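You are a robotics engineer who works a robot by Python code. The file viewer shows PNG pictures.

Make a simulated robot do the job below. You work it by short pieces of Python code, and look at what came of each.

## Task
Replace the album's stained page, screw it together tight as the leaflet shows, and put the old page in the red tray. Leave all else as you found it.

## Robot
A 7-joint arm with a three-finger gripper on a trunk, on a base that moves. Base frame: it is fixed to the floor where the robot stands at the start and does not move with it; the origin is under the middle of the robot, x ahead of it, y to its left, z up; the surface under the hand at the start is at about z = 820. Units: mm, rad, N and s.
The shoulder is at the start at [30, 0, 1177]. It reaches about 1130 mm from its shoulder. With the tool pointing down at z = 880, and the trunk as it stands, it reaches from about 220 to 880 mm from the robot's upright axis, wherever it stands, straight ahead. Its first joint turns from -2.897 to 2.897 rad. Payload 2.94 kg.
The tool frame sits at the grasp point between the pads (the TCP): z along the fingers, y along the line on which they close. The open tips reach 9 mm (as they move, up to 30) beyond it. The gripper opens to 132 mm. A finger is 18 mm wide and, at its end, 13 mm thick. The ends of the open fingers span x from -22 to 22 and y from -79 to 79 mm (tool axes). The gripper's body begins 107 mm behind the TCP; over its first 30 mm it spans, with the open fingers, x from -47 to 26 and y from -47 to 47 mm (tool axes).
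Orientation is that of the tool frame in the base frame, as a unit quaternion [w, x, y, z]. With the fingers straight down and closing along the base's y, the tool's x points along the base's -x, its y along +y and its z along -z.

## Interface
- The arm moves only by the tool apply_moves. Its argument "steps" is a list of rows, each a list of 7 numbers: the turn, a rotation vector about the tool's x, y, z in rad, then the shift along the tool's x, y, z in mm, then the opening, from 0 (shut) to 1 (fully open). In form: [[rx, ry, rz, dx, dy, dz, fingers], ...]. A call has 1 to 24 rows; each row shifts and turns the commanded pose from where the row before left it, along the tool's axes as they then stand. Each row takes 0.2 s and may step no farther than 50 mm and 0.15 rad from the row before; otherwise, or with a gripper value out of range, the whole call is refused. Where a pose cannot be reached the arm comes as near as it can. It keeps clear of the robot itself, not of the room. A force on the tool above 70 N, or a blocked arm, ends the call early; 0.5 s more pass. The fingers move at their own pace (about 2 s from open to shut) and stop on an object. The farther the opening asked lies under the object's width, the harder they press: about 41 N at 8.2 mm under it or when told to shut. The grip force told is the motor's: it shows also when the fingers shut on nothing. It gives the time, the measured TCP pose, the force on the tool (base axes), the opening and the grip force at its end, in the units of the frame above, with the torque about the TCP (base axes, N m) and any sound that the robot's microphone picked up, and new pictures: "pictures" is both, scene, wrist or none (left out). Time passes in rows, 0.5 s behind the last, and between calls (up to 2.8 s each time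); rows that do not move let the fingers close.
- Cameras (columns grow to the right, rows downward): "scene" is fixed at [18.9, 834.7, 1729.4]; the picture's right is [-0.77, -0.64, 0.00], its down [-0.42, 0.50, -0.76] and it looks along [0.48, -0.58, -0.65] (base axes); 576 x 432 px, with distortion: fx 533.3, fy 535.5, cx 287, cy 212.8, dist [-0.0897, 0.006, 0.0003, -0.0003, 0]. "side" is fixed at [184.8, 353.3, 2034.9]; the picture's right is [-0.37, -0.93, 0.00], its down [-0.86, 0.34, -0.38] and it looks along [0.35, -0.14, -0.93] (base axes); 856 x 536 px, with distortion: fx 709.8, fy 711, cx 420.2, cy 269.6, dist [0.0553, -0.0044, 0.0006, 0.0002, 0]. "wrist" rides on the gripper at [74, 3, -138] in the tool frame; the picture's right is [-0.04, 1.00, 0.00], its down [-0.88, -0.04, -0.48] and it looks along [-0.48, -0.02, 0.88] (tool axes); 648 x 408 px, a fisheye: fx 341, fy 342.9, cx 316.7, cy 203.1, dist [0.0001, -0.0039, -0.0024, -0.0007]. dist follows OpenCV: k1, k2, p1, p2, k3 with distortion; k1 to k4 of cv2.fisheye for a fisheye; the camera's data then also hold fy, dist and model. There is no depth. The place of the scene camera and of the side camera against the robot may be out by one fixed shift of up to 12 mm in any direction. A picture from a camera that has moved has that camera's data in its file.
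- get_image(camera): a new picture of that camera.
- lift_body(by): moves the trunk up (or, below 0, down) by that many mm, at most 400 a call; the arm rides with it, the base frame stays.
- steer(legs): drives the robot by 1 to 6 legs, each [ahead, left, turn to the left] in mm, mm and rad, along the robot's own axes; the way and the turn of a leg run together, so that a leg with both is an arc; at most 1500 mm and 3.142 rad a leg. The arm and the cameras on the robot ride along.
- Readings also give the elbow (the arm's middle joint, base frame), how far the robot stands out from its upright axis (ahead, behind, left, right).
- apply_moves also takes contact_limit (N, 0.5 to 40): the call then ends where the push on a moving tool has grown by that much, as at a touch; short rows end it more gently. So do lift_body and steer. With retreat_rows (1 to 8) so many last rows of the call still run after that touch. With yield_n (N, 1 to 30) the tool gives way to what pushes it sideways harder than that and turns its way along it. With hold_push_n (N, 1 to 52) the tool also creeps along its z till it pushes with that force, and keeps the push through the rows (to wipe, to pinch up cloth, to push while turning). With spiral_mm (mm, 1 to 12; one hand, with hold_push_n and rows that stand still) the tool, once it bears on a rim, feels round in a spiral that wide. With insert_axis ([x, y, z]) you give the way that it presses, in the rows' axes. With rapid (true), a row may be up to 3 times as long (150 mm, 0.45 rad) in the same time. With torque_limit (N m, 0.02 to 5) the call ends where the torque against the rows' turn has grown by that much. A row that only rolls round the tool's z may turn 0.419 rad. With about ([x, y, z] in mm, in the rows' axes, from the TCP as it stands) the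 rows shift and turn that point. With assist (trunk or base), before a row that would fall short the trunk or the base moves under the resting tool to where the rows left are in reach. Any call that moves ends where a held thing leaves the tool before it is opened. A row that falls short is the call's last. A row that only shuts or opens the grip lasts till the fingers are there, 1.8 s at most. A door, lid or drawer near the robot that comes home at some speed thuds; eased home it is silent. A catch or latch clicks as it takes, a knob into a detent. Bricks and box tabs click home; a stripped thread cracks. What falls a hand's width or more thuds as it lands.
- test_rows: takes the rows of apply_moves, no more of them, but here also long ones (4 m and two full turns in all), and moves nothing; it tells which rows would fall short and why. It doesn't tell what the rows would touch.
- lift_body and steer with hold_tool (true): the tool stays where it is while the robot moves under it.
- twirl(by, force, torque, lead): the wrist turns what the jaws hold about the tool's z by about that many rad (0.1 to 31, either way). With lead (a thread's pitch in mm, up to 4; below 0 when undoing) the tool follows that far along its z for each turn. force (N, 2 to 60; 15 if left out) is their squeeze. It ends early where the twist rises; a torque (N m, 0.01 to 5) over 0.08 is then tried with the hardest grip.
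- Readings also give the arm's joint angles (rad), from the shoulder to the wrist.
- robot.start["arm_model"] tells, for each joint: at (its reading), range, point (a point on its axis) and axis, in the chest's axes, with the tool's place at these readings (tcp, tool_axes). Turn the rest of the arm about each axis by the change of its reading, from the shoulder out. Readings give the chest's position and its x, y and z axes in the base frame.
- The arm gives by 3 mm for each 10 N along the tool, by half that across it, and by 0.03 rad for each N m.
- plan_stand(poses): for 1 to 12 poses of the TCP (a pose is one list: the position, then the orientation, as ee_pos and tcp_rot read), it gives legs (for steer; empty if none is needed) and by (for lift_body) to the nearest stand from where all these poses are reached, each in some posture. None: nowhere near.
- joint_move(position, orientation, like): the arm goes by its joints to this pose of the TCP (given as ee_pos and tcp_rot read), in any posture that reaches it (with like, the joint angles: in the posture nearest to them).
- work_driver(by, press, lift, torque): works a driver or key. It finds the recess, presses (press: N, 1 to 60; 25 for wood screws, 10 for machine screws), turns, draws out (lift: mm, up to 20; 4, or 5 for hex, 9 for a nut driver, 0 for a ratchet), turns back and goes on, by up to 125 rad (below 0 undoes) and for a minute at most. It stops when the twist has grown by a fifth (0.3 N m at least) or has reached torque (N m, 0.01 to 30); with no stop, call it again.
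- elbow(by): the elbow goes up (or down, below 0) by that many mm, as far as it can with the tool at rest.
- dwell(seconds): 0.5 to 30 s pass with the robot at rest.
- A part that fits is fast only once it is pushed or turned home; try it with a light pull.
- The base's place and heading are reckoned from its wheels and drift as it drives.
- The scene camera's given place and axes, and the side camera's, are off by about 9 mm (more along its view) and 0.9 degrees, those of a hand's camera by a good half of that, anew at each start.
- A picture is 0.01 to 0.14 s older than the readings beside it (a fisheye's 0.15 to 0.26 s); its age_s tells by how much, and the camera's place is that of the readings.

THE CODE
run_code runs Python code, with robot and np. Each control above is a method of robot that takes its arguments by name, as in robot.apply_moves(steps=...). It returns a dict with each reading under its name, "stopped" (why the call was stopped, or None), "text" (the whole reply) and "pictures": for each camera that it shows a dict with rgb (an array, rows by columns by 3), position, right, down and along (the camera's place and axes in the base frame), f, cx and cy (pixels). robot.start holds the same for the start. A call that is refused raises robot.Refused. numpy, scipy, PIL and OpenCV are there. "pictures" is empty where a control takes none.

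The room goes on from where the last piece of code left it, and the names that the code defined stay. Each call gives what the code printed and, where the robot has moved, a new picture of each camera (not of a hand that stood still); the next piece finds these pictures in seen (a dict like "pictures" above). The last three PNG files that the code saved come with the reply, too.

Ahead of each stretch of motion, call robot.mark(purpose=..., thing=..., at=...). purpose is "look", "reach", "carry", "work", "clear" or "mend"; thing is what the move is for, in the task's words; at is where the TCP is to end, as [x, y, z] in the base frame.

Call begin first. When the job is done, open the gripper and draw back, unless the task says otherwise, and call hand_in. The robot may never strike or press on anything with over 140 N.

Request:
begin()

```text
The code runs in /workdir/runs/start0.
time: 0.0
ee_pos: [498.1, 7.5, 1008.8]
tcp_rot: [0.0, 0.0, 1.0, -0.001]
force: [0.7, 0.6, -0.4]
wrist_torque: [0.01, -0.02, 0.01]
finger_gap: 131.9
grasp_force: 0.0
joint angles: [-0.012, 0.072, 0.473, 1.902, 0.0, 0.693, 0.012]
elbow: [194.7, 2.0, 1568.5]
trunk travel left (down, up): [-241.0, 299.0]
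robot x, y, heading: [2.3, -0.2, -0.001]
stands out: [551.0, 270.0, 276.0, 270.0]
chest position: [4.2, 2.3, 1176.2]
chest axes: [[1.0, 0.0, -0.0038], [0.0, 1.0, -0.001], [0.0038, 0.001, 1.0]]
at 0 s; pictures: scene, wrist, side
```

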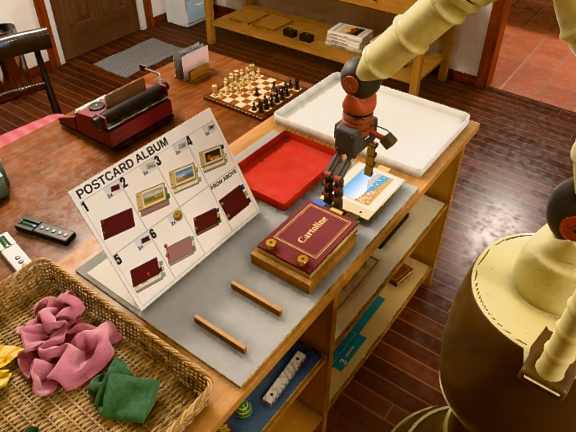

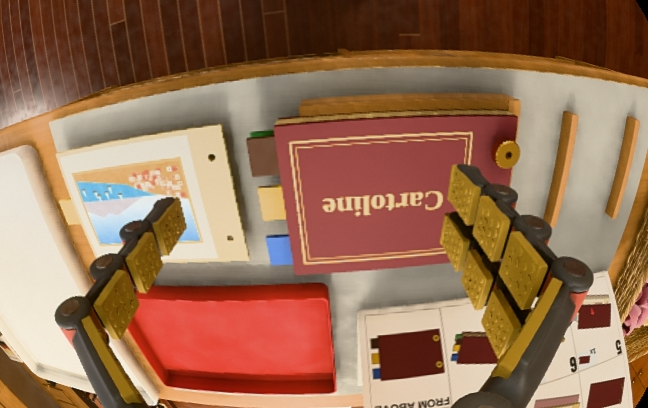

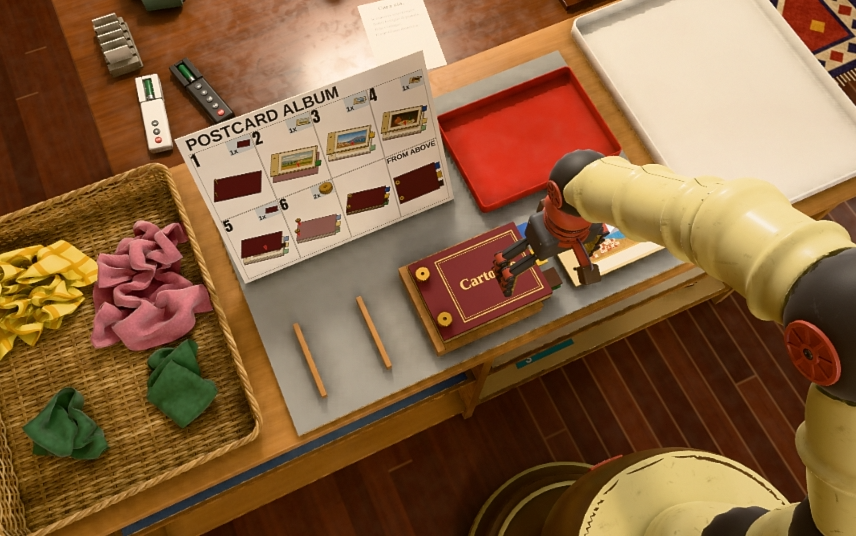

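```python
import numpy as np, cv2
from PIL import Image
S=robot.start
print(S.keys())
print(S['text'])
print(S['arm_model'])
for k,v in S['pictures'].items():
    print(k,{a:(b if a!='rgb' else b.shape) for a,b in v.items()})
def crop(p,box,s,name):
    im=p['rgb'] if isinstance(p,dict) else p
    x0,y0,x1,y1=box
    c=cv2.resize(np.ascontiguousarray(im[y0:y1,x0:x1]),None,fx=s,fy=s,interpolation=cv2.INTER_CUBIC)
    Image.fromarray(c).save(name)
P=S['pictures']
crop(P['side'],(170,40,470,290),4,'a.png')
crop(P['scene'],(60,100,270,320),5,'b.png')
crop(P['wrist'],(0,0,648,408),2,'c.png')
```

```text
dict_keys(['stopped', 'text', 'time', 'ee_pos', 'tcp_rot', 'force', 'wrist_torque', 'finger_gap', 'grasp_force', 'joint angles', 'elbow', 'trunk travel left (down, up)', 'robot x, y, heading', 'stands out', 'chest position', 'chest axes', 'pictures', 'arm_model'])
time: 0.0
ee_pos: [498.1, 7.5, 1008.8]
tcp_rot: [0.0, 0.0, 1.0, -0.001]
force: [0.7, 0.6, -0.4]
wrist_torque: [0.01, -0.02, 0.01]
finger_gap: 131.9
grasp_force: 0.0
joint angles: [-0.012, 0.072, 0.473, 1.902, 0.0, 0.693, 0.012]
elbow: [194.7, 2.0, 1568.5]
trunk travel left (down, up): [-241.0, 299.0]
robot x, y, heading: [2.3, -0.2, -0.001]
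stands out: [551.0, 270.0, 276.0, 270.0]
chest position: [4.2, 2.3, 1176.2]
chest axes: [[1.0, 0.0, -0.0038], [0.0, 1.0, -0.001], [0.0038, 0.001, 1.0]]
{'at': [-0.01222, 0.07191, 0.47211, 1.90276, -0.00017, 0.69202, 0.01222], 'range': [[-2.86234, 2.86234], [-1.46608, 2.05949], [-0.45379, 1.65806], [0.03491, 2.56563], [-2.86234, 2.86234], [-2.00713, 2.00713], [-3.00197, 3.00197]], 'point': [[26.2, -1.0, -176.8], [25.5, -1.1, 1.2], [40.8, -1.2, 224.3], [191.4, 0.5, 394.6], [308.2, 2.0, 320.2], [488.7, 4.4, 105.3], [489.2, 4.5, 35.3]], 'axis': [[0.0038, 0.001, -1.0], [-0.0122, 0.9999, 0.0009], [-0.0122, 0.9999, 0.0009], [-0.0122, 0.9999, 0.0009], [0.6431, 0.0086, -0.7657], [-0.0123, 0.9999, 0.0009], [0.0065, 0.0009, -1.0]], 'slides': [False, False, False, False, False, False, False], 'tcp': [490.5, 4.7, -162.7], 'tool_axes': [[-1.0, -0.0001, -0.0065], [-0.0001, 1.0, 0.0009], [0.0065, 0.0009, -1.0]]}
scene {'position': array([  18.9,  834.7, 1729.4]), 'right': array([-0.7704, -0.6376,  0.    ]), 'down': array([-0.4151,  0.5016, -0.759 ]), 'along': array([ 0.4839, -0.5847, -0.6511]), 'f': 533.3, 'cx': 287.0, 'cy': 212.8, 'fy': 535.5, 'dist': array([-0.0897,  0.006 ,  0.0003, -0.0003,  0.    ]), 'model': 'radial', 'age_s': 0.1, 'rgb': (432, 576, 3)}
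wrist {'position': array([ 426.1,    9.8, 1145.8]), 'right': array([ 0.0437,  0.9991, -0.0016]), 'down': array([ 0.8799, -0.0377,  0.4737]), 'along': array([ 0.4732, -0.0222, -0.8807]), 'f': 341.0, 'cx': 316.7, 'cy': 203.1, 'fy': 342.9, 'dist': array([ 0.0001, -0.0039, -0.0024, -0.0007]), 'model': 'fisheye', 'age_s': 0.219, 'rgb': (408, 648, 3)}
side {'position': array([ 184.8,  353.3, 2034.9]), 'right': array([-0.366 , -0.9306,  0.    ]), 'down': array([-0.8615,  0.3389, -0.3782]), 'along': array([ 0.352 , -0.1384, -0.9257]), 'f': 709.8, 'cx': 420.2, 'cy': 269.6, 'fy': 711.0, 'dist': array([ 0.0553, -0.0044,  0.0006,  0.0002,  0.    ]), 'model': 'radial', 'age_s': 0.087, 'rgb': (536, 856, 3)}
at 0 s; pictures: a.png, b.png, c.png
```

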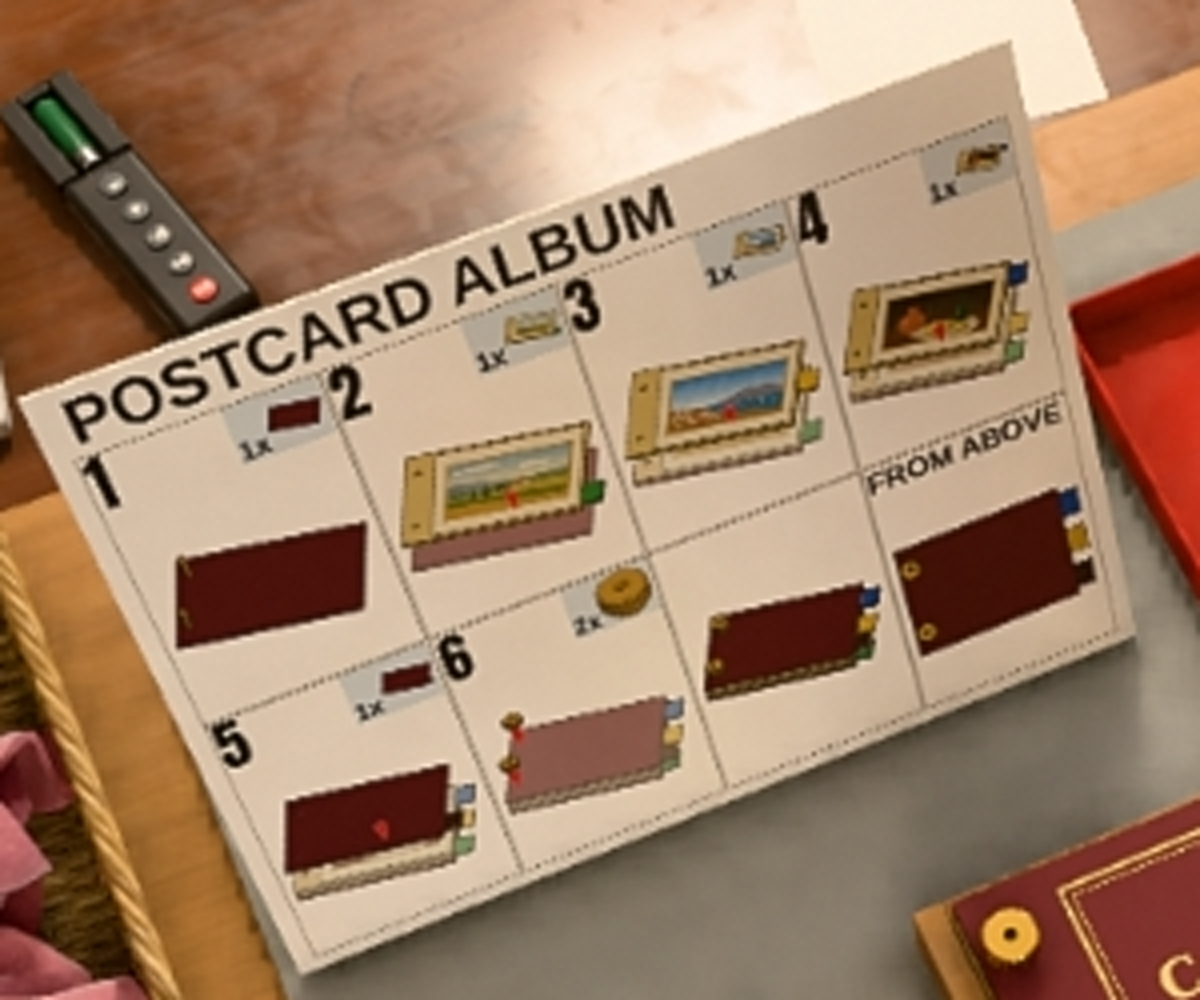

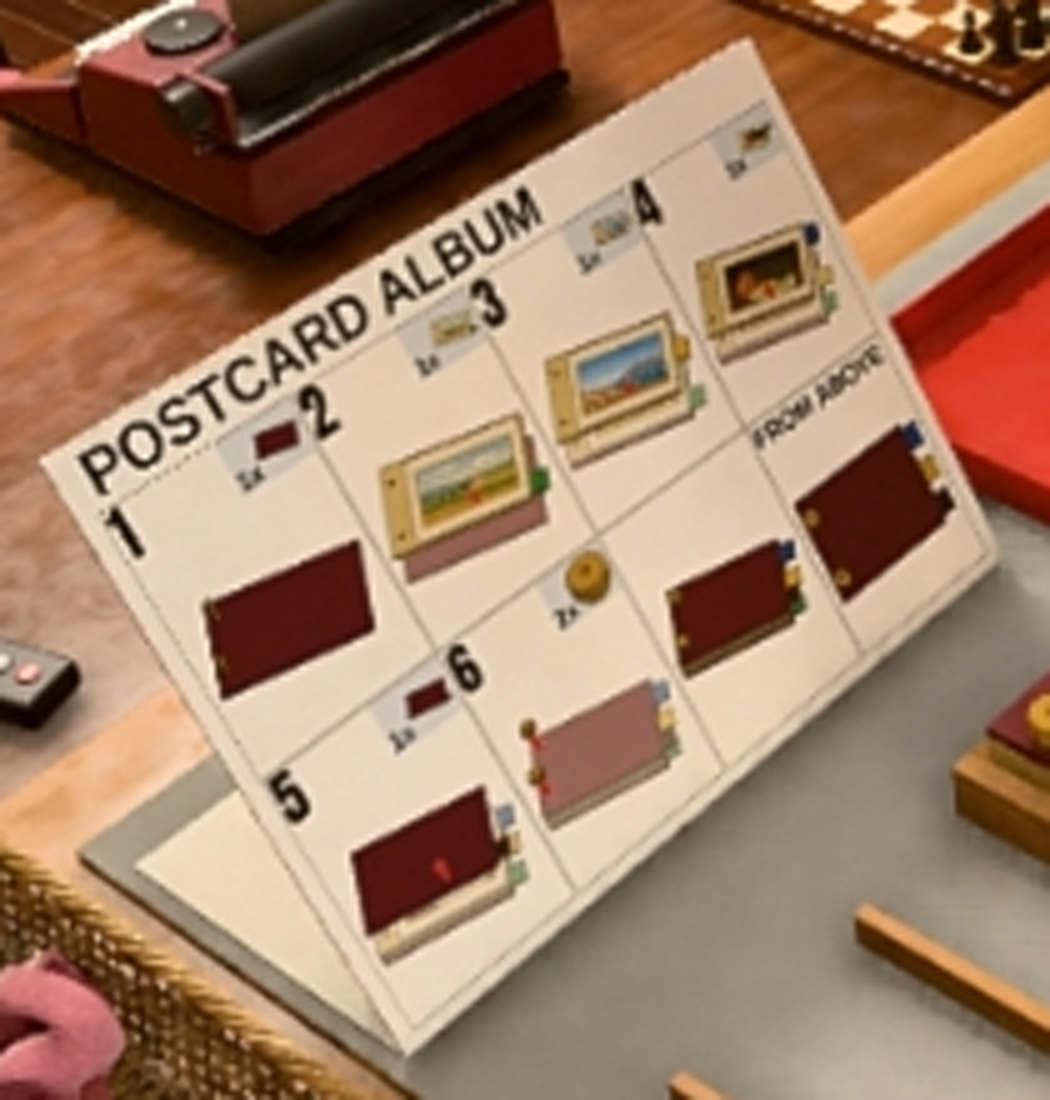

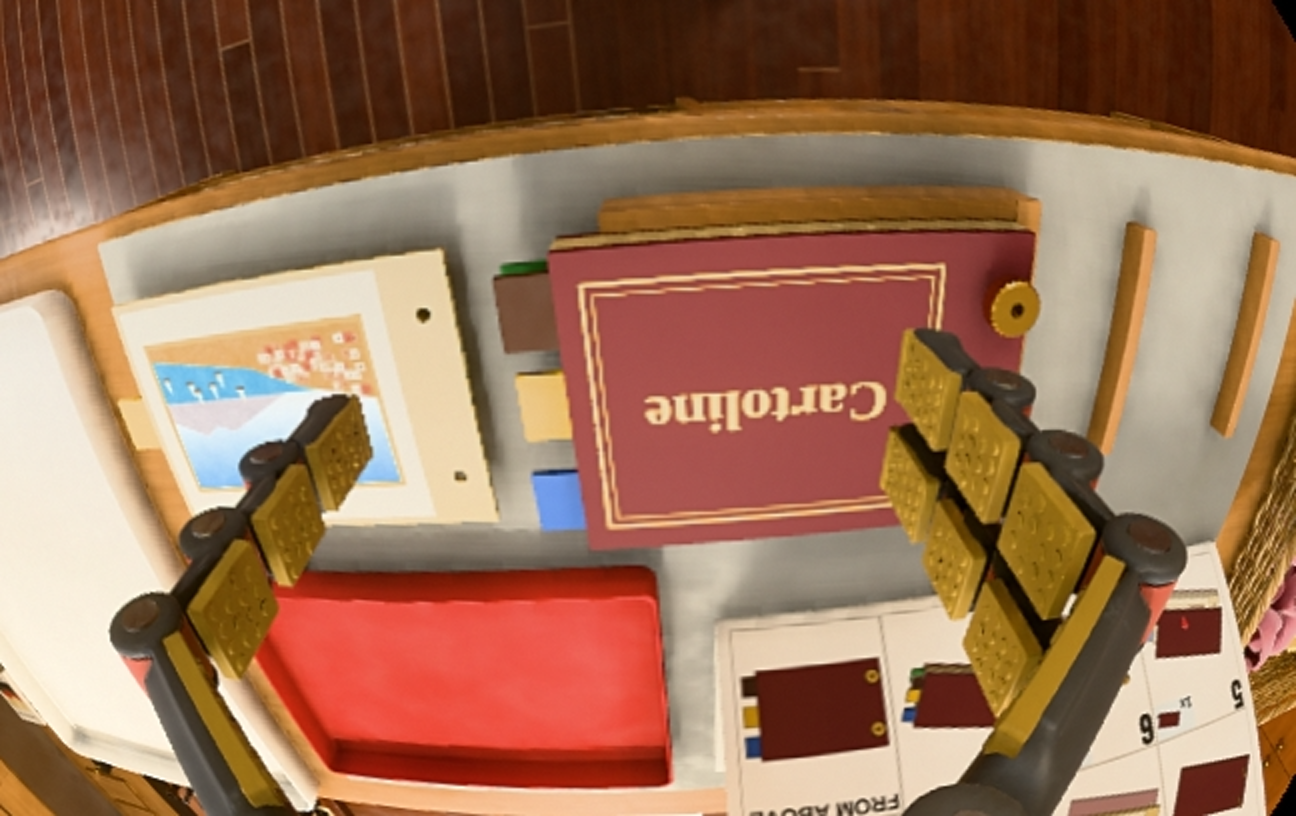

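```python
crop(P['side'],(380,190,690,380),4,'a.png')
crop(P['scene'],(180,140,420,380),5,'b.png')
crop(P['wrist'],(230,80,550,290),4,'c.png')
```

```text
at 0 s; pictures: a.png, b.png, c.png
```

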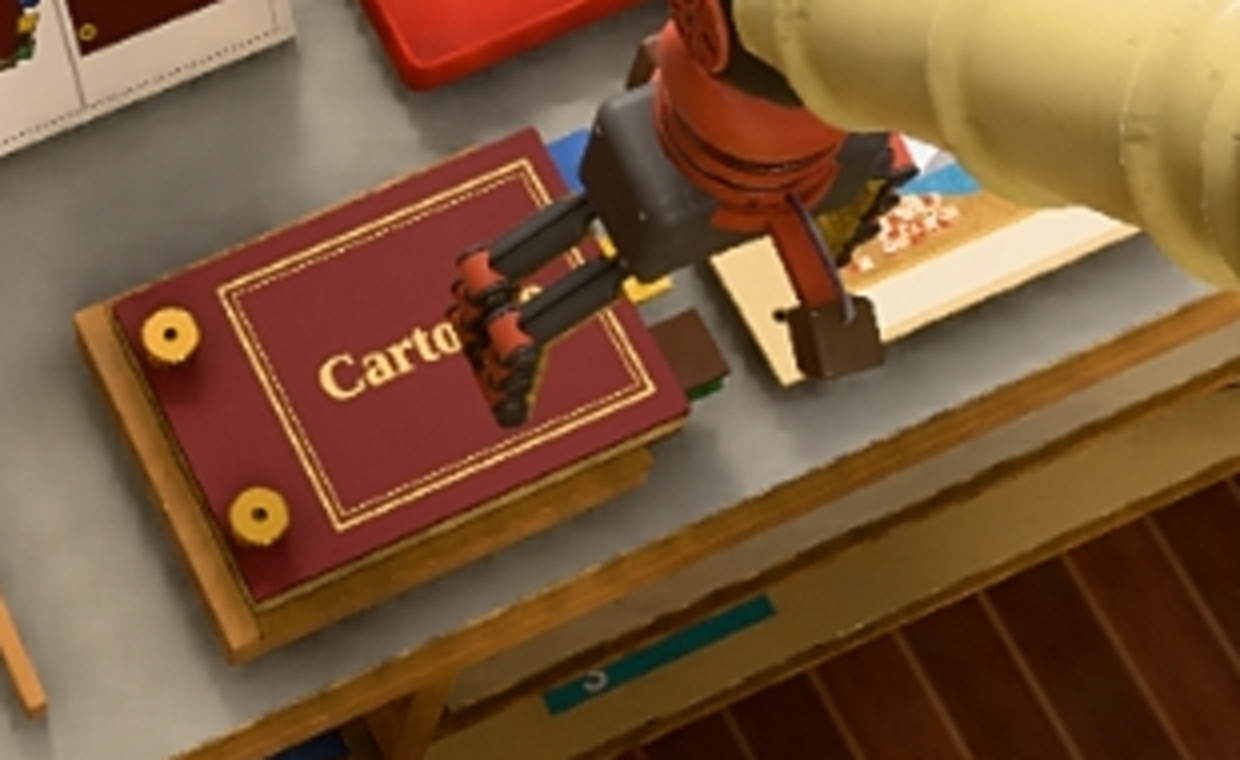

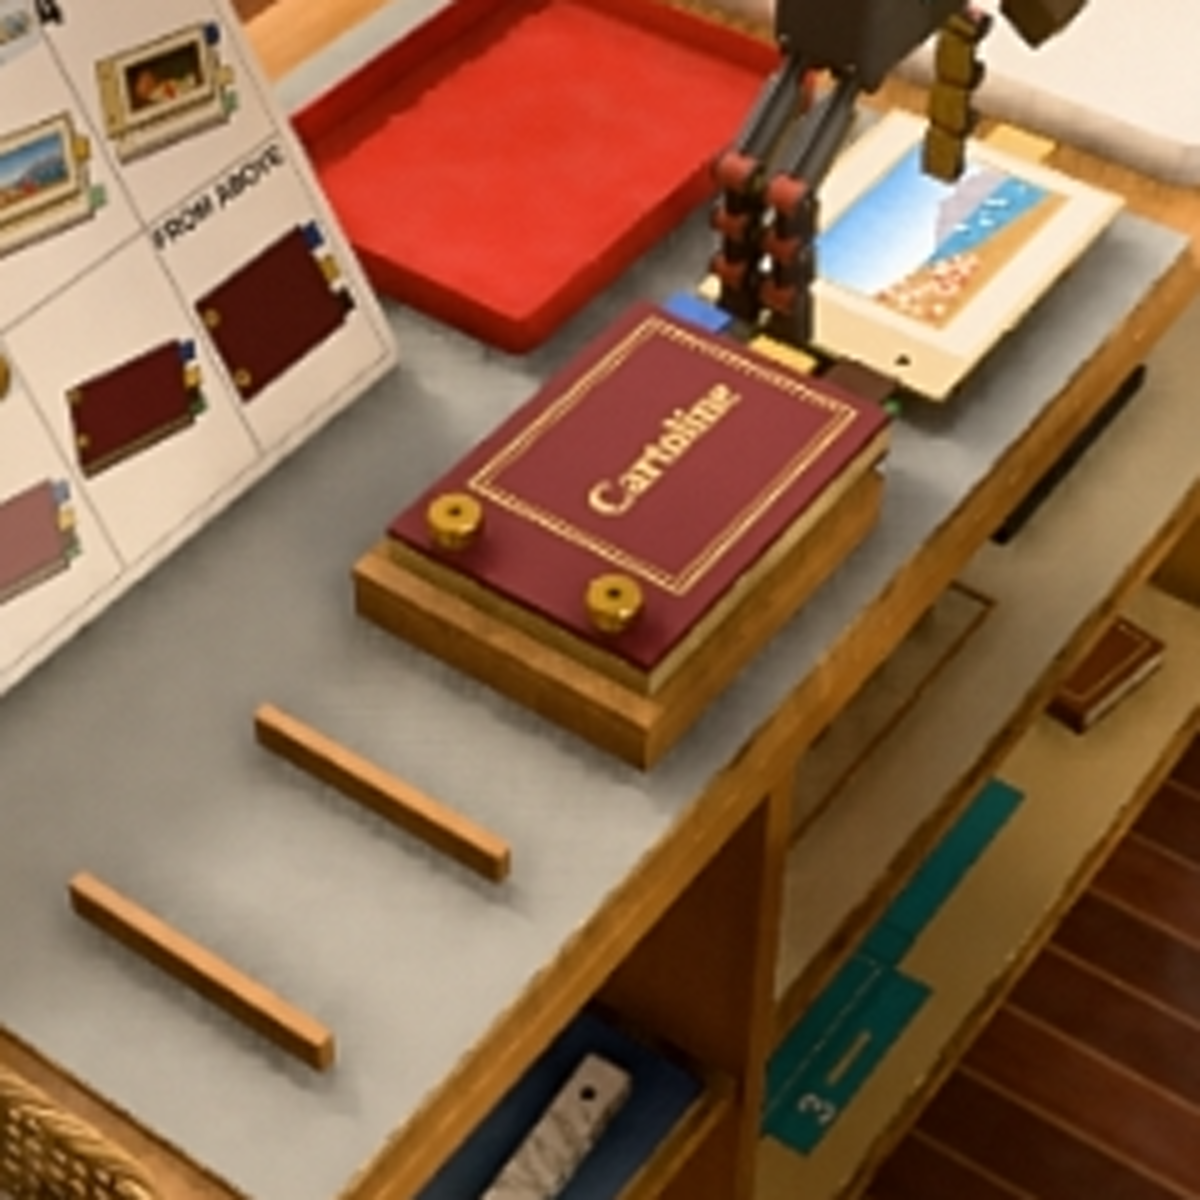

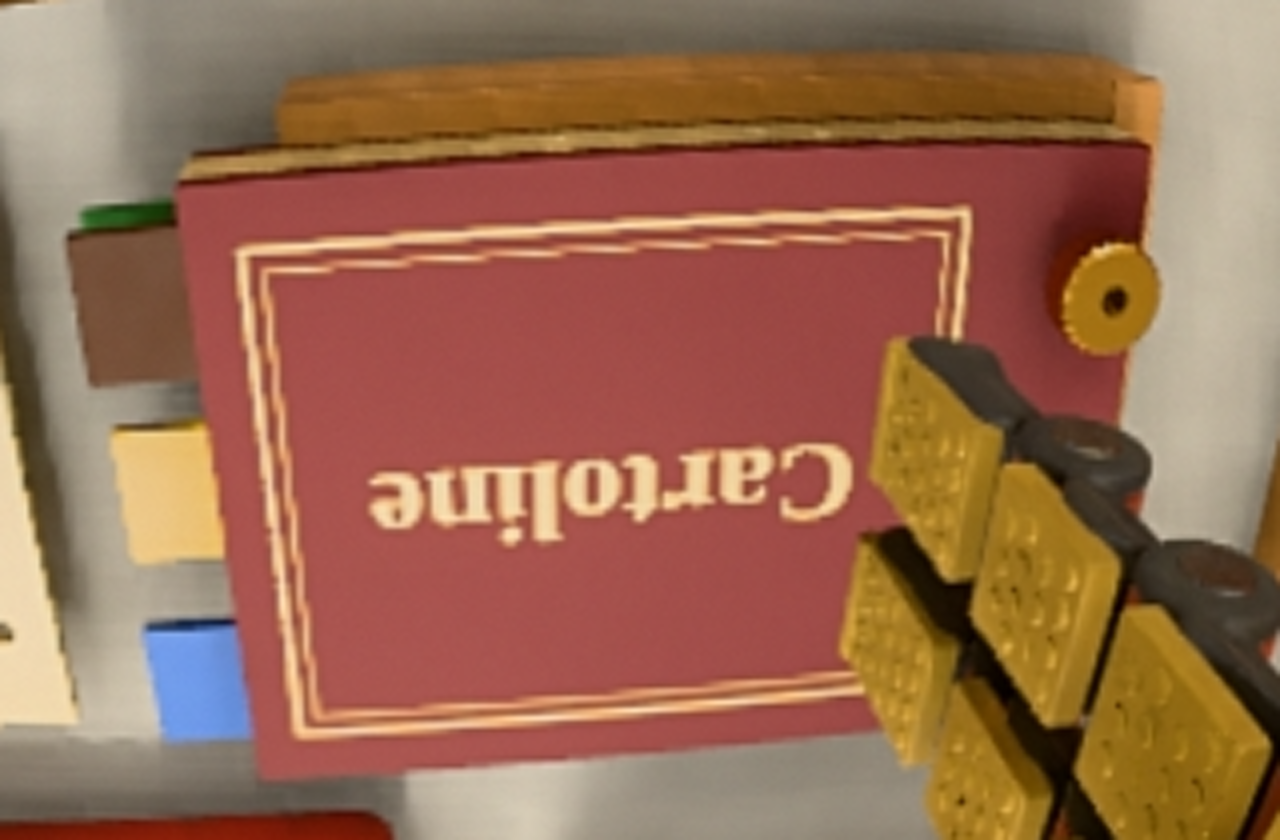

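```python
from scipy.spatial.transform import Rotation as Rot
from scipy.optimize import least_squares
def Kof(c): return np.array([[c['f'],0,c['cx']],[0,c.get('fy',c['f']),c['cy']],[0,0,1.]])
def Rof(c):
    R=np.array([c['right'],c['down'],c['along']],float)
    u,s,vt=np.linalg.svd(R); return u@vt
def ray(c,uv):
    p=np.array(uv,float).reshape(-1,1,2)
    if c['model']=='fisheye': n=cv2.fisheye.undistortPoints(p,Kof(c),np.array(c['dist'],float))
    else: n=cv2.undistortPoints(p,Kof(c),np.array(c['dist'],float))
    n=n.reshape(-1,2); d=np.c_[n,np.ones(len(n))]@Rof(c)
    d/=np.linalg.norm(d,axis=1)[:,None]
    return d[0] if np.ndim(uv)==1 else d
def proj(c,X):
    X=np.array(X,float); one=X.ndim==1
    Y=(X.reshape(-1,3)-c['position'])@Rof(c).T
    if c['model']=='fisheye':
        r=np.hypot(Y[:,0],Y[:,1])+1e-9; th=np.arctan2(r,Y[:,2]); k=c['dist']
        td=th*(1+k[0]*th**2+k[1]*th**4+k[2]*th**6+k[3]*th**8)
        uv=np.c_[c['f']*td*Y[:,0]/r+c['cx'],c['fy']*td*Y[:,1]/r+c['cy']]
    else:
        x=Y[:,0]/Y[:,2];y=Y[:,1]/Y[:,2];k1,k2,p1,p2,k3=c['dist'];r2=x*x+y*y
        g=1+k1*r2+k2*r2**2+k3*r2**3
        uv=np.c_[c['f']*(x*g+2*p1*x*y+p2*(r2+2*x*x))+c['cx'],c['fy']*(y*g+p1*(r2+2*y*y)+2*p2*x*y)+c['cy']]
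    return uv[0] if one else uv
def onz(c,uv,z):
    d=ray(c,uv); 
    if d.ndim==1: return c['position']+d*(z-c['position'][2])/d[2]
    return c['position']+d*((z-c['position'][2])/d[:,2])[:,None]
def tri(obs):
    A=np.zeros((3,3));b=np.zeros(3)
    for c,uv in obs:
        d=ray(c,uv);M=np.eye(3)-np.outer(d,d);A+=M;b+=M@c['position']
    X=np.linalg.solve(A,b)
    return X,[round(float(np.linalg.norm(np.cross(X-c['position'],ray(c,uv)))),1) for c,uv in obs]
np.set_printoptions(precision=2,suppress=True,linewidth=150)
def uc(box,s,x,y): return (box[0]+(x+.5)/s-.5, box[1]+(y+.5)/s-.5)
sd=lambda x,y:(P['side'],uc((380,190),4,x,y))
sc=lambda x,y:(P['scene'],uc((180,140),5,x,y))
wr=lambda x,y:(P['wrist'],uc((230,80),4,x,y))
w2=lambda x,y:(P['wrist'],uc((0,0),2,x,y))
pts={'nutNear':[sd(260,514),sc(613,594),wr(1114,299)],
'nutFar':[sd(170,333),sc(455,511)],
'cov near-tab':[sd(690,410),sc(889,416),wr(178,183)],
'cov far-tab':[sd(533,127),sc(645,299),wr(259,779)],
'cov near-spine':[sd(256,603),sc(649,668),wr(1149,147)],
'cov far-spine':[sd(111,303),sc(386,531)],
'new hole near':[sd(780,316),sc(903,359),w2(423,315)],
'new corner near':[sd(786,386),sc(944,401),w2(442,250)],
'new corner near tab':[sc(1125,199),w2(112,308)],
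'block near top':[sd(232,655),sc(646,730),wr(1160,80)],
'rail1 near':[(P['side'],(389.5,366)),sc(502,853),w2(1141,229)],
'rail2 near':[(P['side'],(324,394)),sc(325,1040),w2(1267,238)],
'rail1 far':[(P['side'],(358.5,296)),sc(262,709)],
'rail2 far':[(P['side'],(295,324)),sc(77,879),w2(1222,434)],
'tab cov near':[sd(731,372),wr(68,236)],
'tab cov far':[sd(695,309),wr(91,387),sc(853,356)],
}
for k,v in pts.items(): print(k,*tri(v))
def ortho(c,x0,x1,y0,y1,z,s,name=None,grid=None):
    xs=np.arange(x1,x0,-1/s); ys=np.arange(y1,y0,-1/s)
    XX,YY=np.meshgrid(xs,ys,indexing='ij')
    uv=proj(c,np.c_[XX.ravel(),YY.ravel(),np.full(XX.size,z)]).reshape(*XX.shape,2).astype(np.float32)
    im=cv2.remap(np.ascontiguousarray(c['rgb']),uv[...,0],uv[...,1],cv2.INTER_CUBIC)
    if grid:
        for x in range(int(np.ceil(x0/grid)*grid),int(x1),grid):
            r=int(round((x1-x)*s)); cv2.line(im,(0,r),(12,r),(0,255,0),1); cv2.putText(im,str(x),(14,r+4),0,.4,(0,255,0),1)
            for y in range(int(np.ceil(y0/grid)*grid),int(y1),grid):
                cv2.circle(im,(int(round((y1-y)*s)),r),1,(0,255,0),-1)
        for y in range(int(np.ceil(y0/grid)*grid),int(y1),grid):
            q=int(round((y1-y)*s)); cv2.line(im,(q,0),(q,12),(0,255,0),1); cv2.putText(im,str(y),(q-10,24),0,.4,(0,255,0),1)
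    if name: Image.fromarray(im).save(name)
    return im
```

```text
nutNear [522.29 175.73 887.66] [0.8, 1.5, 0.8]
nutFar [612.55 179.67 885.76] [2.3, 2.3]
cov near-tab [506.   -27.44 858.62] [4.0, 2.4, 5.0]
cov far-tab [657.86 -20.37 862.96] [5.3, 3.5, 6.4]
cov near-spine [490.91 189.5  872.3 ] [0.8, 1.3, 0.5]
cov far-spine [642.04 195.82 867.13] [2.8, 2.8]
new hole near [540.07 -95.63 832.87] [5.9, 2.2, 6.8]
new corner near [507.49 -82.28 831.97] [5.2, 0.9, 5.5]
new corner near tab [ 513.57 -286.63  845.33] [8.9, 8.9]
block near top [479.28 204.45 851.89] [0.9, 0.6, 0.4]
rail1 near [491.81 288.31 838.42] [1.1, 1.1, 0.4]
rail2 near [485.03 407.86 842.23] [2.2, 2.9, 0.8]
rail1 far [629.76 294.58 838.16] [3.2, 3.2]
rail2 far [623.08 415.15 841.98] [2.2, 5.1, 5.0]
tab cov near [539.94 -77.06 772.73] [0.9, 0.9]
tab cov far [548.34 -51.35 860.46] [5.6, 4.1, 2.0]
at 0 s; pictures: none, as the robot has not moved
```

```python
ortho(P['wrist'],440,900,-340,460,868,1.7,'a.png',50)
ortho(P['side'],440,900,-340,480,868,1.7,'b.png',50)
ortho(P['scene'],440,900,-340,480,835,1.7,'c.png',50);
```

```text
at 0 s; pictures: a.png, b.png, c.png
```

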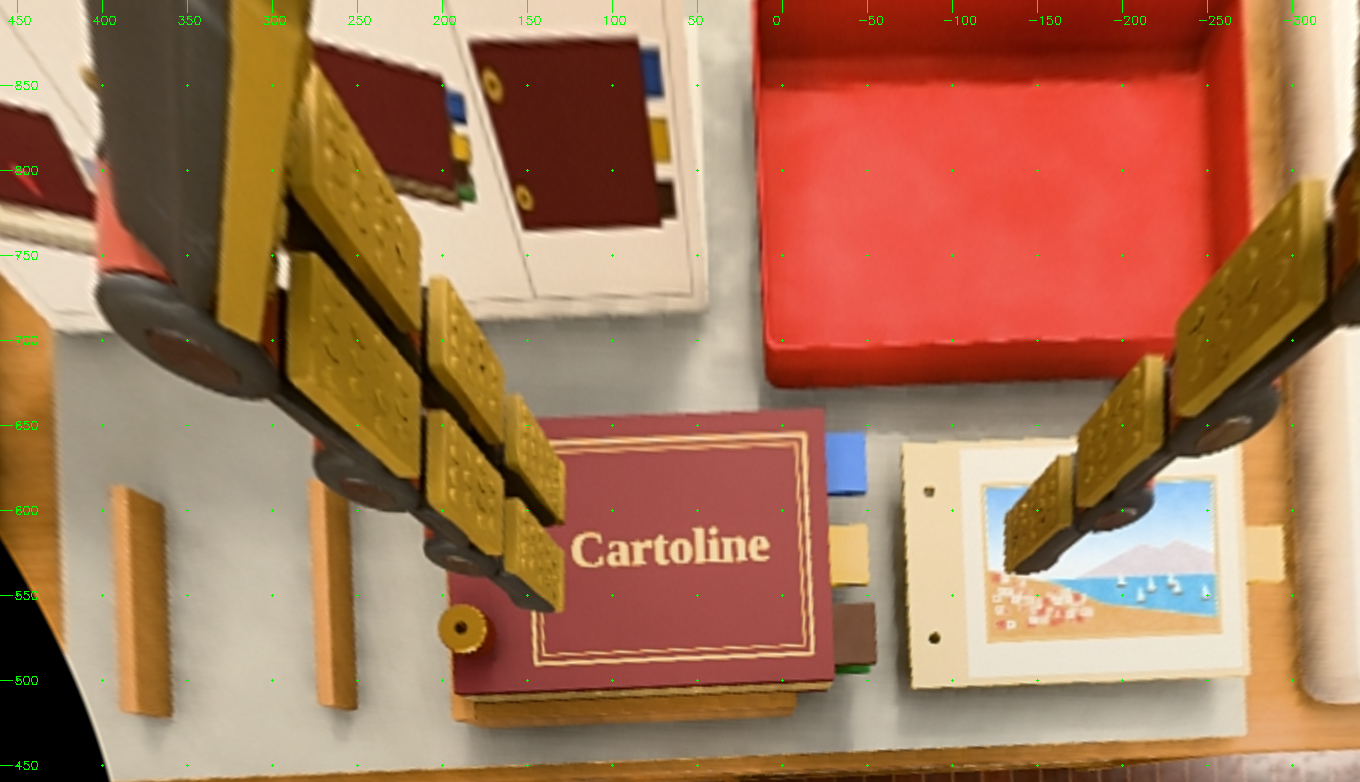

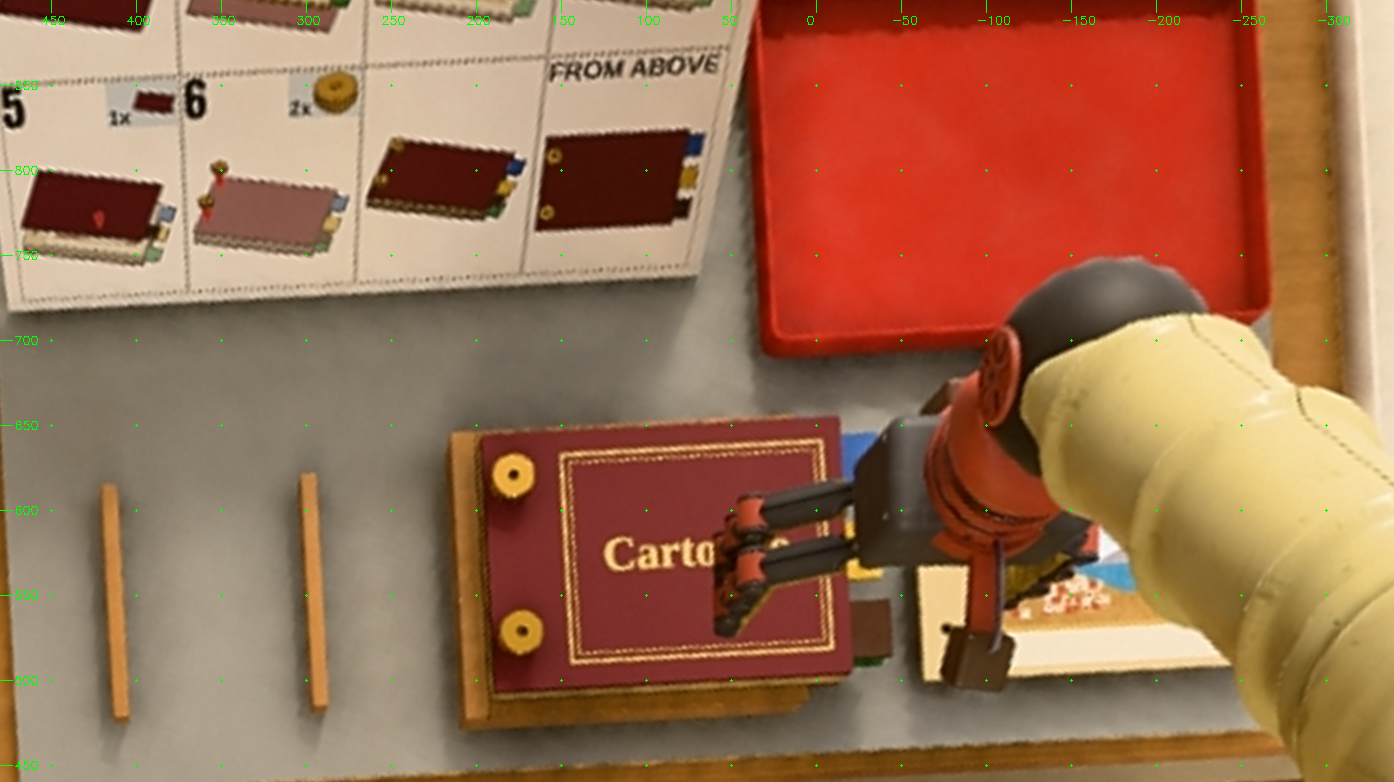

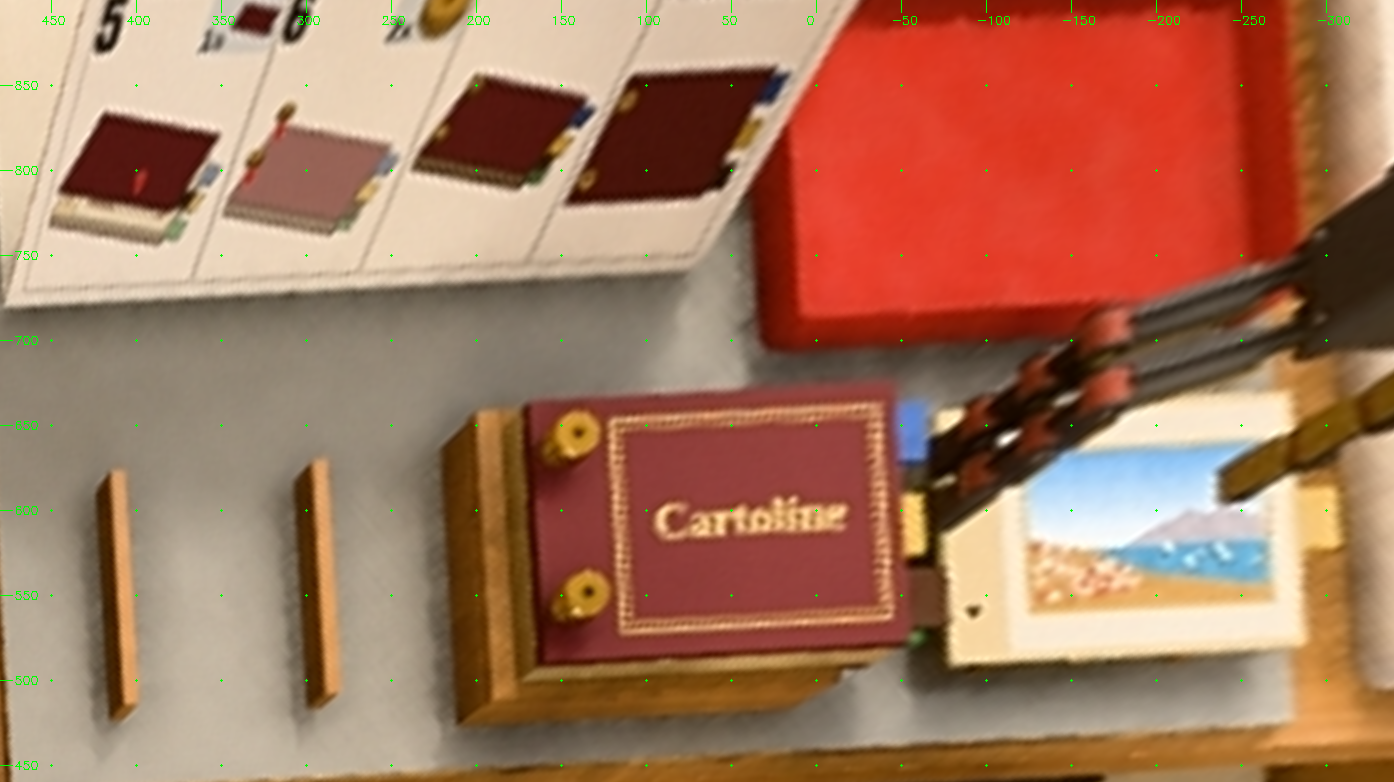

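```python
def Rq(q): return Rot.from_quat([q[1],q[2],q[3],q[0]]).as_matrix()
def pose(r): return np.array(r['ee_pos'],float),Rq(r['tcp_rot'])
p0,R0=pose(S)
cw=P['wrist']
print((cw['position']-p0)@R0, Rof(cw)@R0)
print(S['ee_pos'],S['tcp_rot'])
def overlay(c,box,s,name,pts=(),lines=(),col=(0,255,0)):
    x0,y0,x1,y1=box
    im=cv2.resize(np.ascontiguousarray(c['rgb'][y0:y1,x0:x1]),None,fx=s,fy=s,interpolation=cv2.INTER_CUBIC)
    f=lambda uv:((uv-np.array([x0,y0])+.5)*s-.5)
    for X in pts:
        q=f(proj(c,X)); cv2.circle(im,(int(round(q[0])),int(round(q[1]))),3,col,1)
    for L in lines:
        L=np.array(L,float)
        for a,b in zip(L[:-1],L[1:]):
            q=f(proj(c,np.linspace(a,b,15)))
            cv2.polylines(im,[np.round(q*16).astype(np.int32)],False,col,1,cv2.LINE_AA,4)
    if name: Image.fromarray(im).save(name)
    return im
tp=[[9,-66,9],[-9,-66,9],[9,-79,9],[22,66,9],[4,66,9],[-4,66,9],[-22,66,9],[22,79,9]]
tp=[p0+R0@np.array(t) for t in tp]
overlay(cw,(40,180,220,408),5,'a.png',tp)
overlay(cw,(420,150,610,408),5,'b.png',tp)
overlay(P['scene'],(300,90,420,230),8,'c.png',tp+[cw['position']]);
```

```text
[  72.      2.03 -137.  ] [[-0.04  1.   -0.  ]
 [-0.88 -0.04 -0.47]
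 [-0.47 -0.02  0.88]]
[498.1, 7.5, 1008.8] [0.0, 0.0, 1.0, -0.001]
at 0 s; pictures: a.png, b.png, c.png
```

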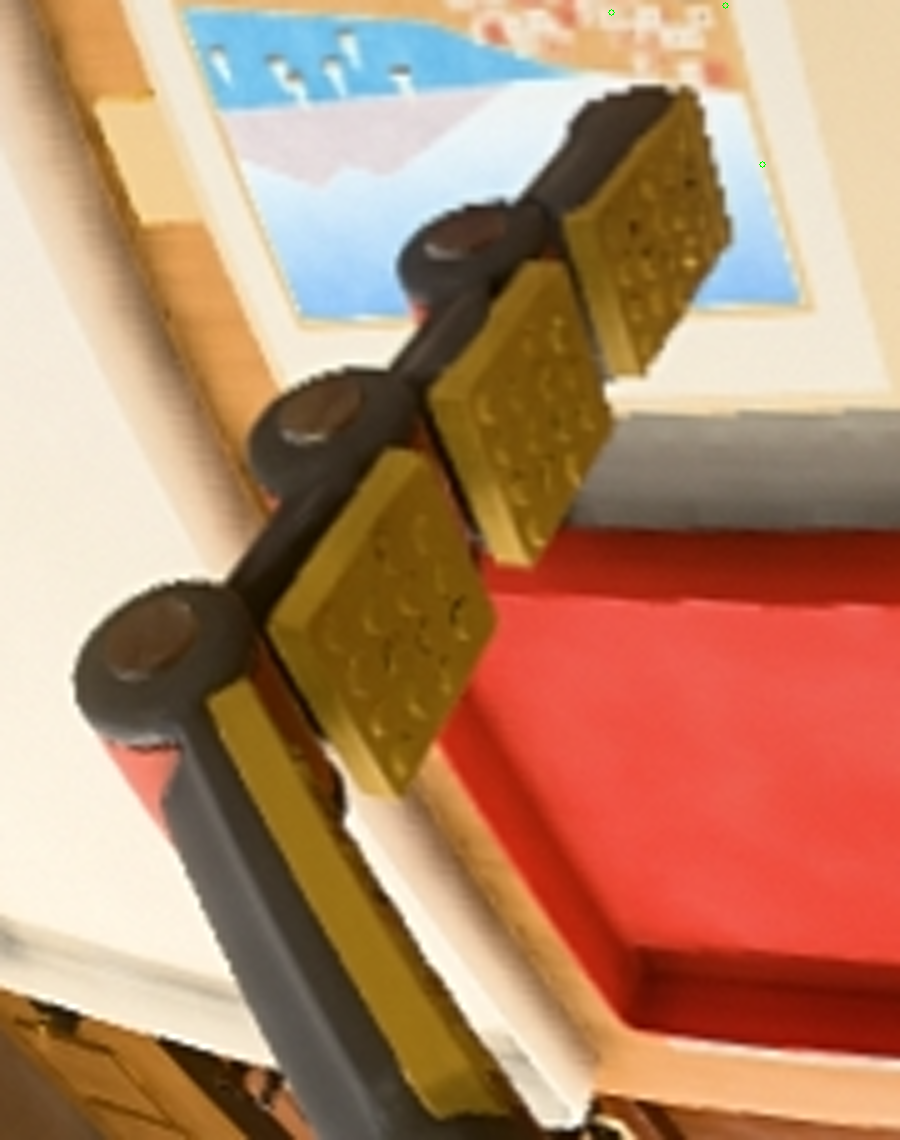

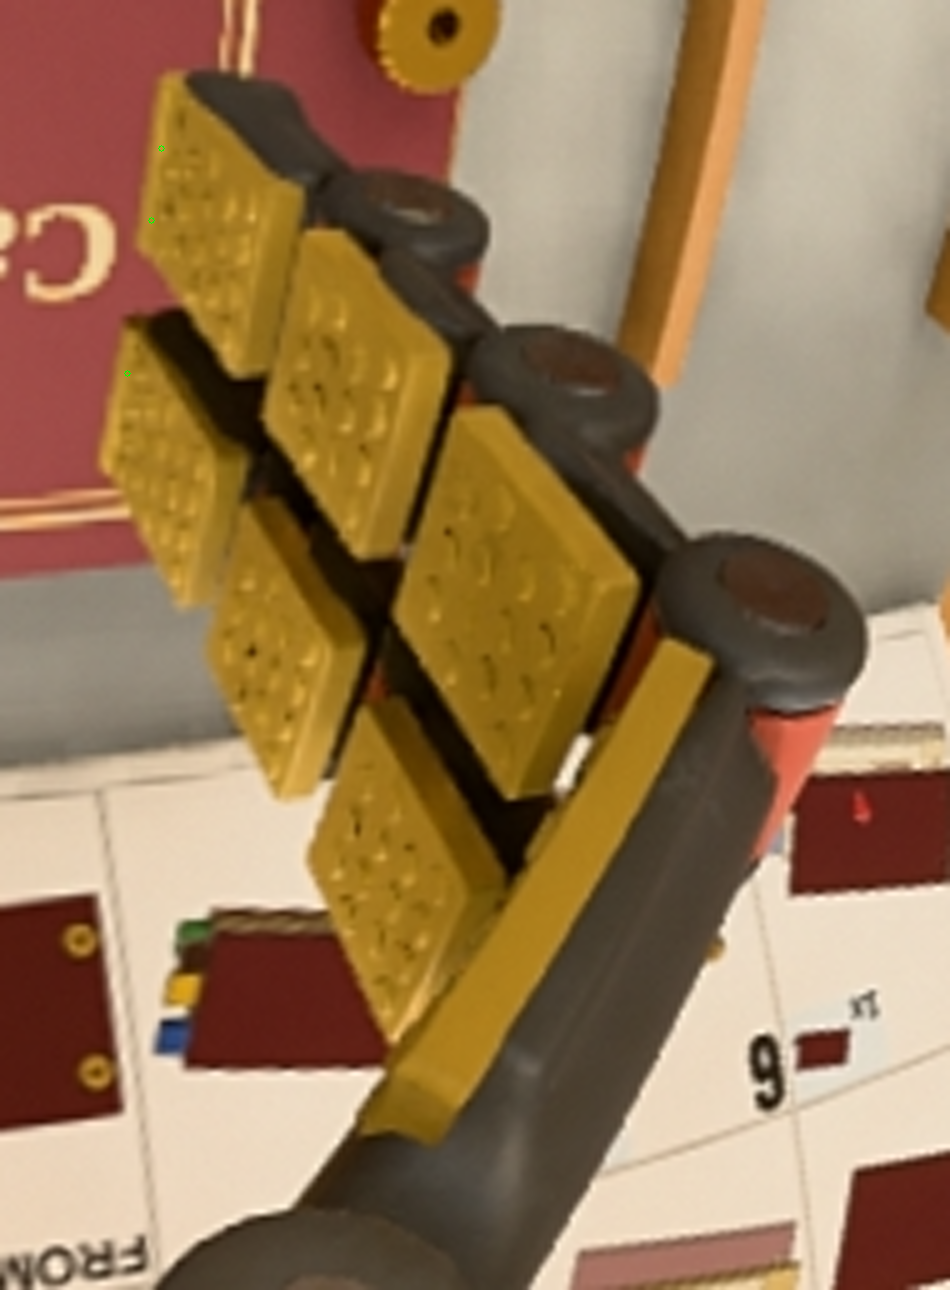

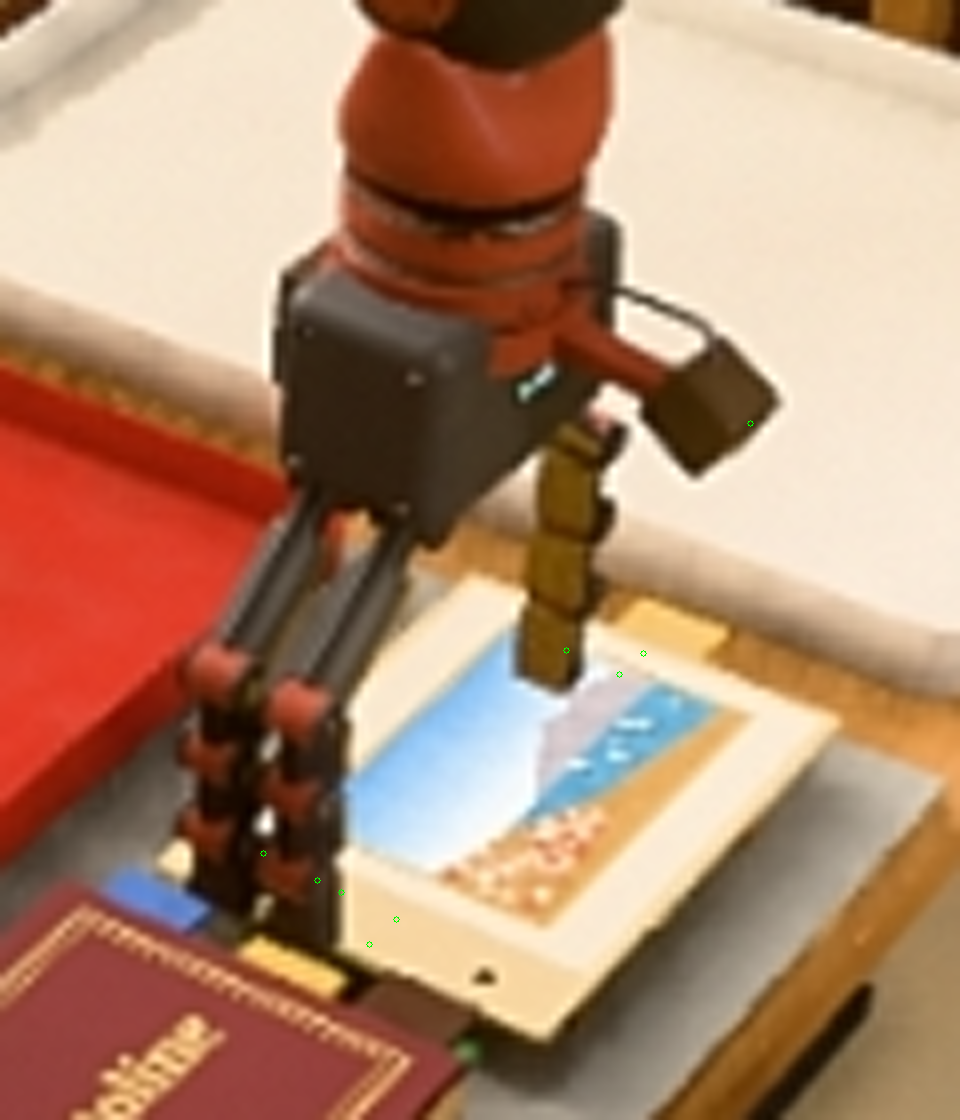

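```python
A=lambda x,y:uc((40,180),5,x,y); B=lambda x,y:uc((420,150),5,x,y)
# (finger centre, side sign, y sign, level, uv)
fo=[(0,1,-1,0,A(693,88)),(0,-1,-1,0,A(733,240)),(0,-1,-1,1,A(642,372)),(0,1,-1,2,A(562,262)),(0,-1,-1,2,A(613,420)),(0,-1,-1,3,A(532,563)),(0,1,-1,4,A(423,453)),(0,-1,-1,4,A(496,625)),(0,-1,-1,5,A(405,797)),
(1,1,1,0,B(162,74)),(1,-1,1,0,B(138,245)),(-1,1,1,0,B(127,318)),(-1,-1,1,0,B(99,463)),(1,-1,1,1,B(230,375)),(-1,-1,1,1,B(183,606)),
(1,1,1,2,B(309,232)),(1,-1,1,2,B(263,420)),(-1,1,1,2,B(250,500)),(-1,-1,1,2,B(206,655)),(1,-1,1,3,B(358,558)),(-1,-1,1,3,B(280,798)),
(1,1,1,4,B(460,410)),(1,-1,1,4,B(393,610)),(-1,1,1,4,B(365,705)),(-1,-1,1,4,B(306,860)),(1,-1,1,5,B(508,797))]
def adj(c,d):
    # d: shift (camera axes), turn (camera axes)
    R=Rof(c); c2=dict(c); c2['position']=c['position']+np.array(d[:3])@R
    R2=Rot.from_rotvec(d[3:6]).as_matrix().T@R
    c2['right'],c2['down'],c2['along']=R2; return c2
def fres(x,full=False):
    c=adj(cw,x[:6]); z=np.r_[9,x[6:11]]; hw=x[11:14]; fc=x[14]; gy=x[15:18]
    r=[]
    for f,s,ys,l,uv in fo:
        X=p0+R0@np.array([f*fc+s*hw[l//2],ys*gy[l//2],z[l]]); r+=list((proj(c,X)-uv)/.5)
    if full: return np.array(r).reshape(-1,2)*.5
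    return np.r_[r,x[:3]/4,x[3:6]/.008,(hw-9)/np.array([.3,1,1]),(fc-13)/.4,(gy-66)/np.array([.3,1,1])]
o=least_squares(fres,np.r_[np.zeros(6),-12,-16,-32,-38,-55,9,9,9,13,66,66,66]);print(o.x[:3],o.x[3:6]*57.3,o.x[6:],fres(o.x,1).std())
c=adj(cw,o.x[:6]);print((c['position']-p0)@R0, np.sqrt(np.diag(np.linalg.inv(o.jac.T@o.jac)))[:6]*[1,1,1,57,57,57])
dW=o.x[:6].copy()
```

```text
[ 2.79 -6.88  1.27] [ 0.63  0.05 -0.8 ] [-15.53 -22.77 -41.72 -48.77 -67.44   8.69   8.49   8.41  12.67  65.99  66.58  66.67] 0.48525024474345957
[  77.33    5.05 -132.63] [0.43 0.59 0.7  0.21 0.15 0.05]
at 0 s; pictures: none, as the robot has not moved
```

```python
pts.pop('tab cov near'); pts['tab cov near']=[sd(731,372),wr(68,236),sc(897,385)]
pts['mat near right']=[sc(1191,236),w2(100,243)]
pts['blue far']=[sd(588,128),sc(684,293),wr(165,742)]
pts['frame near tab']=[sd(654,390),sc(858,411),wr(238,250)]
pts['frame far tab']=[sd(527,159),sc(652,317),wr(297,738)]
pts['frame near sp']=[sd(338,529),sc(682,592),wr(970,208)]
names=list(pts)
def camname(c): return [k for k in P if P[k] is c][0]
X0=np.array([tri(pts[n])[0] for n in names])
def bres(x):
    C={'wrist':adj(P['wrist'],x[:6]),'scene':adj(P['scene'],x[6:12]),'side':adj(P['side'],x[12:18])}
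    X=x[18:].reshape(-1,3); r=[]
    for n,Xi in zip(names,X):
        for c,uv in pts[n]: r+=list((proj(C[camname(c)],Xi)-uv)/.5)
    D=dict(zip(names,X))
    zc=[D[n][2] for n in names if n.startswith('cov') or n.startswith('frame')]; r+=list((zc-np.mean(zc))/.3)
    zc=[D[n][2] for n in names if n.startswith('rail')]; r+=list((zc-np.mean(zc))/.3)
    zc=[D[n][2] for n in names if n.startswith('new')]; r+=list((zc-np.mean(zc))/.3)
    r.append((D['nutNear'][2]-D['nutFar'][2])/.3); r.append((D['mat near right'][2]-822)/5)
    for t,uv in [([9,-66,9],uc((300,90),8,566,695)),([-9,-66,9],uc((300,90),8,517,674))]:
        r+=list((proj(C['scene'],p0+R0@np.array(t))-uv)/.7)
    r+=list((x[:6]-dW)/np.array([1,1,1,.006,.006,.004]))
    for i in (6,12): r+=list(x[i:i+6]/np.array([7,7,9,.01,.01,.01]))
    return np.array(r)
o=least_squares(bres,np.r_[dW,np.zeros(12),X0.ravel()])
print(o.x[:18].reshape(3,6)*[1,1,1,57.3,57.3,57.3],o.fun.std())
for n,X in zip(names,o.x[18:].reshape(-1,3)): print(n,X)
dSc,dSd=o.x[6:12],o.x[12:18]
```

```text
[[  2.83  -6.5    1.72   0.53  -0.08  -0.68]
 [ 10.28  -3.74 -14.72   0.07   0.12   0.04]
 [  0.46   3.37   3.29  -0.21   0.57  -0.05]] 0.620548187784373
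nutNear [508.96 169.08 895.7 ]
nutFar [598.47 173.61 895.68]
cov near-tab [488.76 -25.07 880.19]
cov far-tab [636.93 -18.56 880.22]
cov near-spine [478.8  182.36 880.2 ]
cov far-spine [626.38 190.5  880.19]
new hole near [522.1  -90.71 853.32]
new corner near [491.49 -77.49 853.29]
new corner near tab [ 502.3  -283.7   853.33]
block near top [467.38 197.19 858.47]
rail1 near [479.7  279.93 842.83]
rail2 near [473.79 399.06 842.89]
rail1 far [618.08 286.42 842.88]
rail2 far [610.63 406.85 842.9 ]
tab cov far [530.29 -46.9  882.28]
tab cov near [499.8  -49.74 875.74]
mat near right [ 468.13 -303.9   830.57]
blue far [630.12 -42.49 873.47]
frame near tab [502.93 -14.32 880.3 ]
frame far tab [624.1   -8.68 880.27]
frame near sp [494.76 138.4  880.4 ]
at 0 s; pictures: none, as the robot has not moved
```

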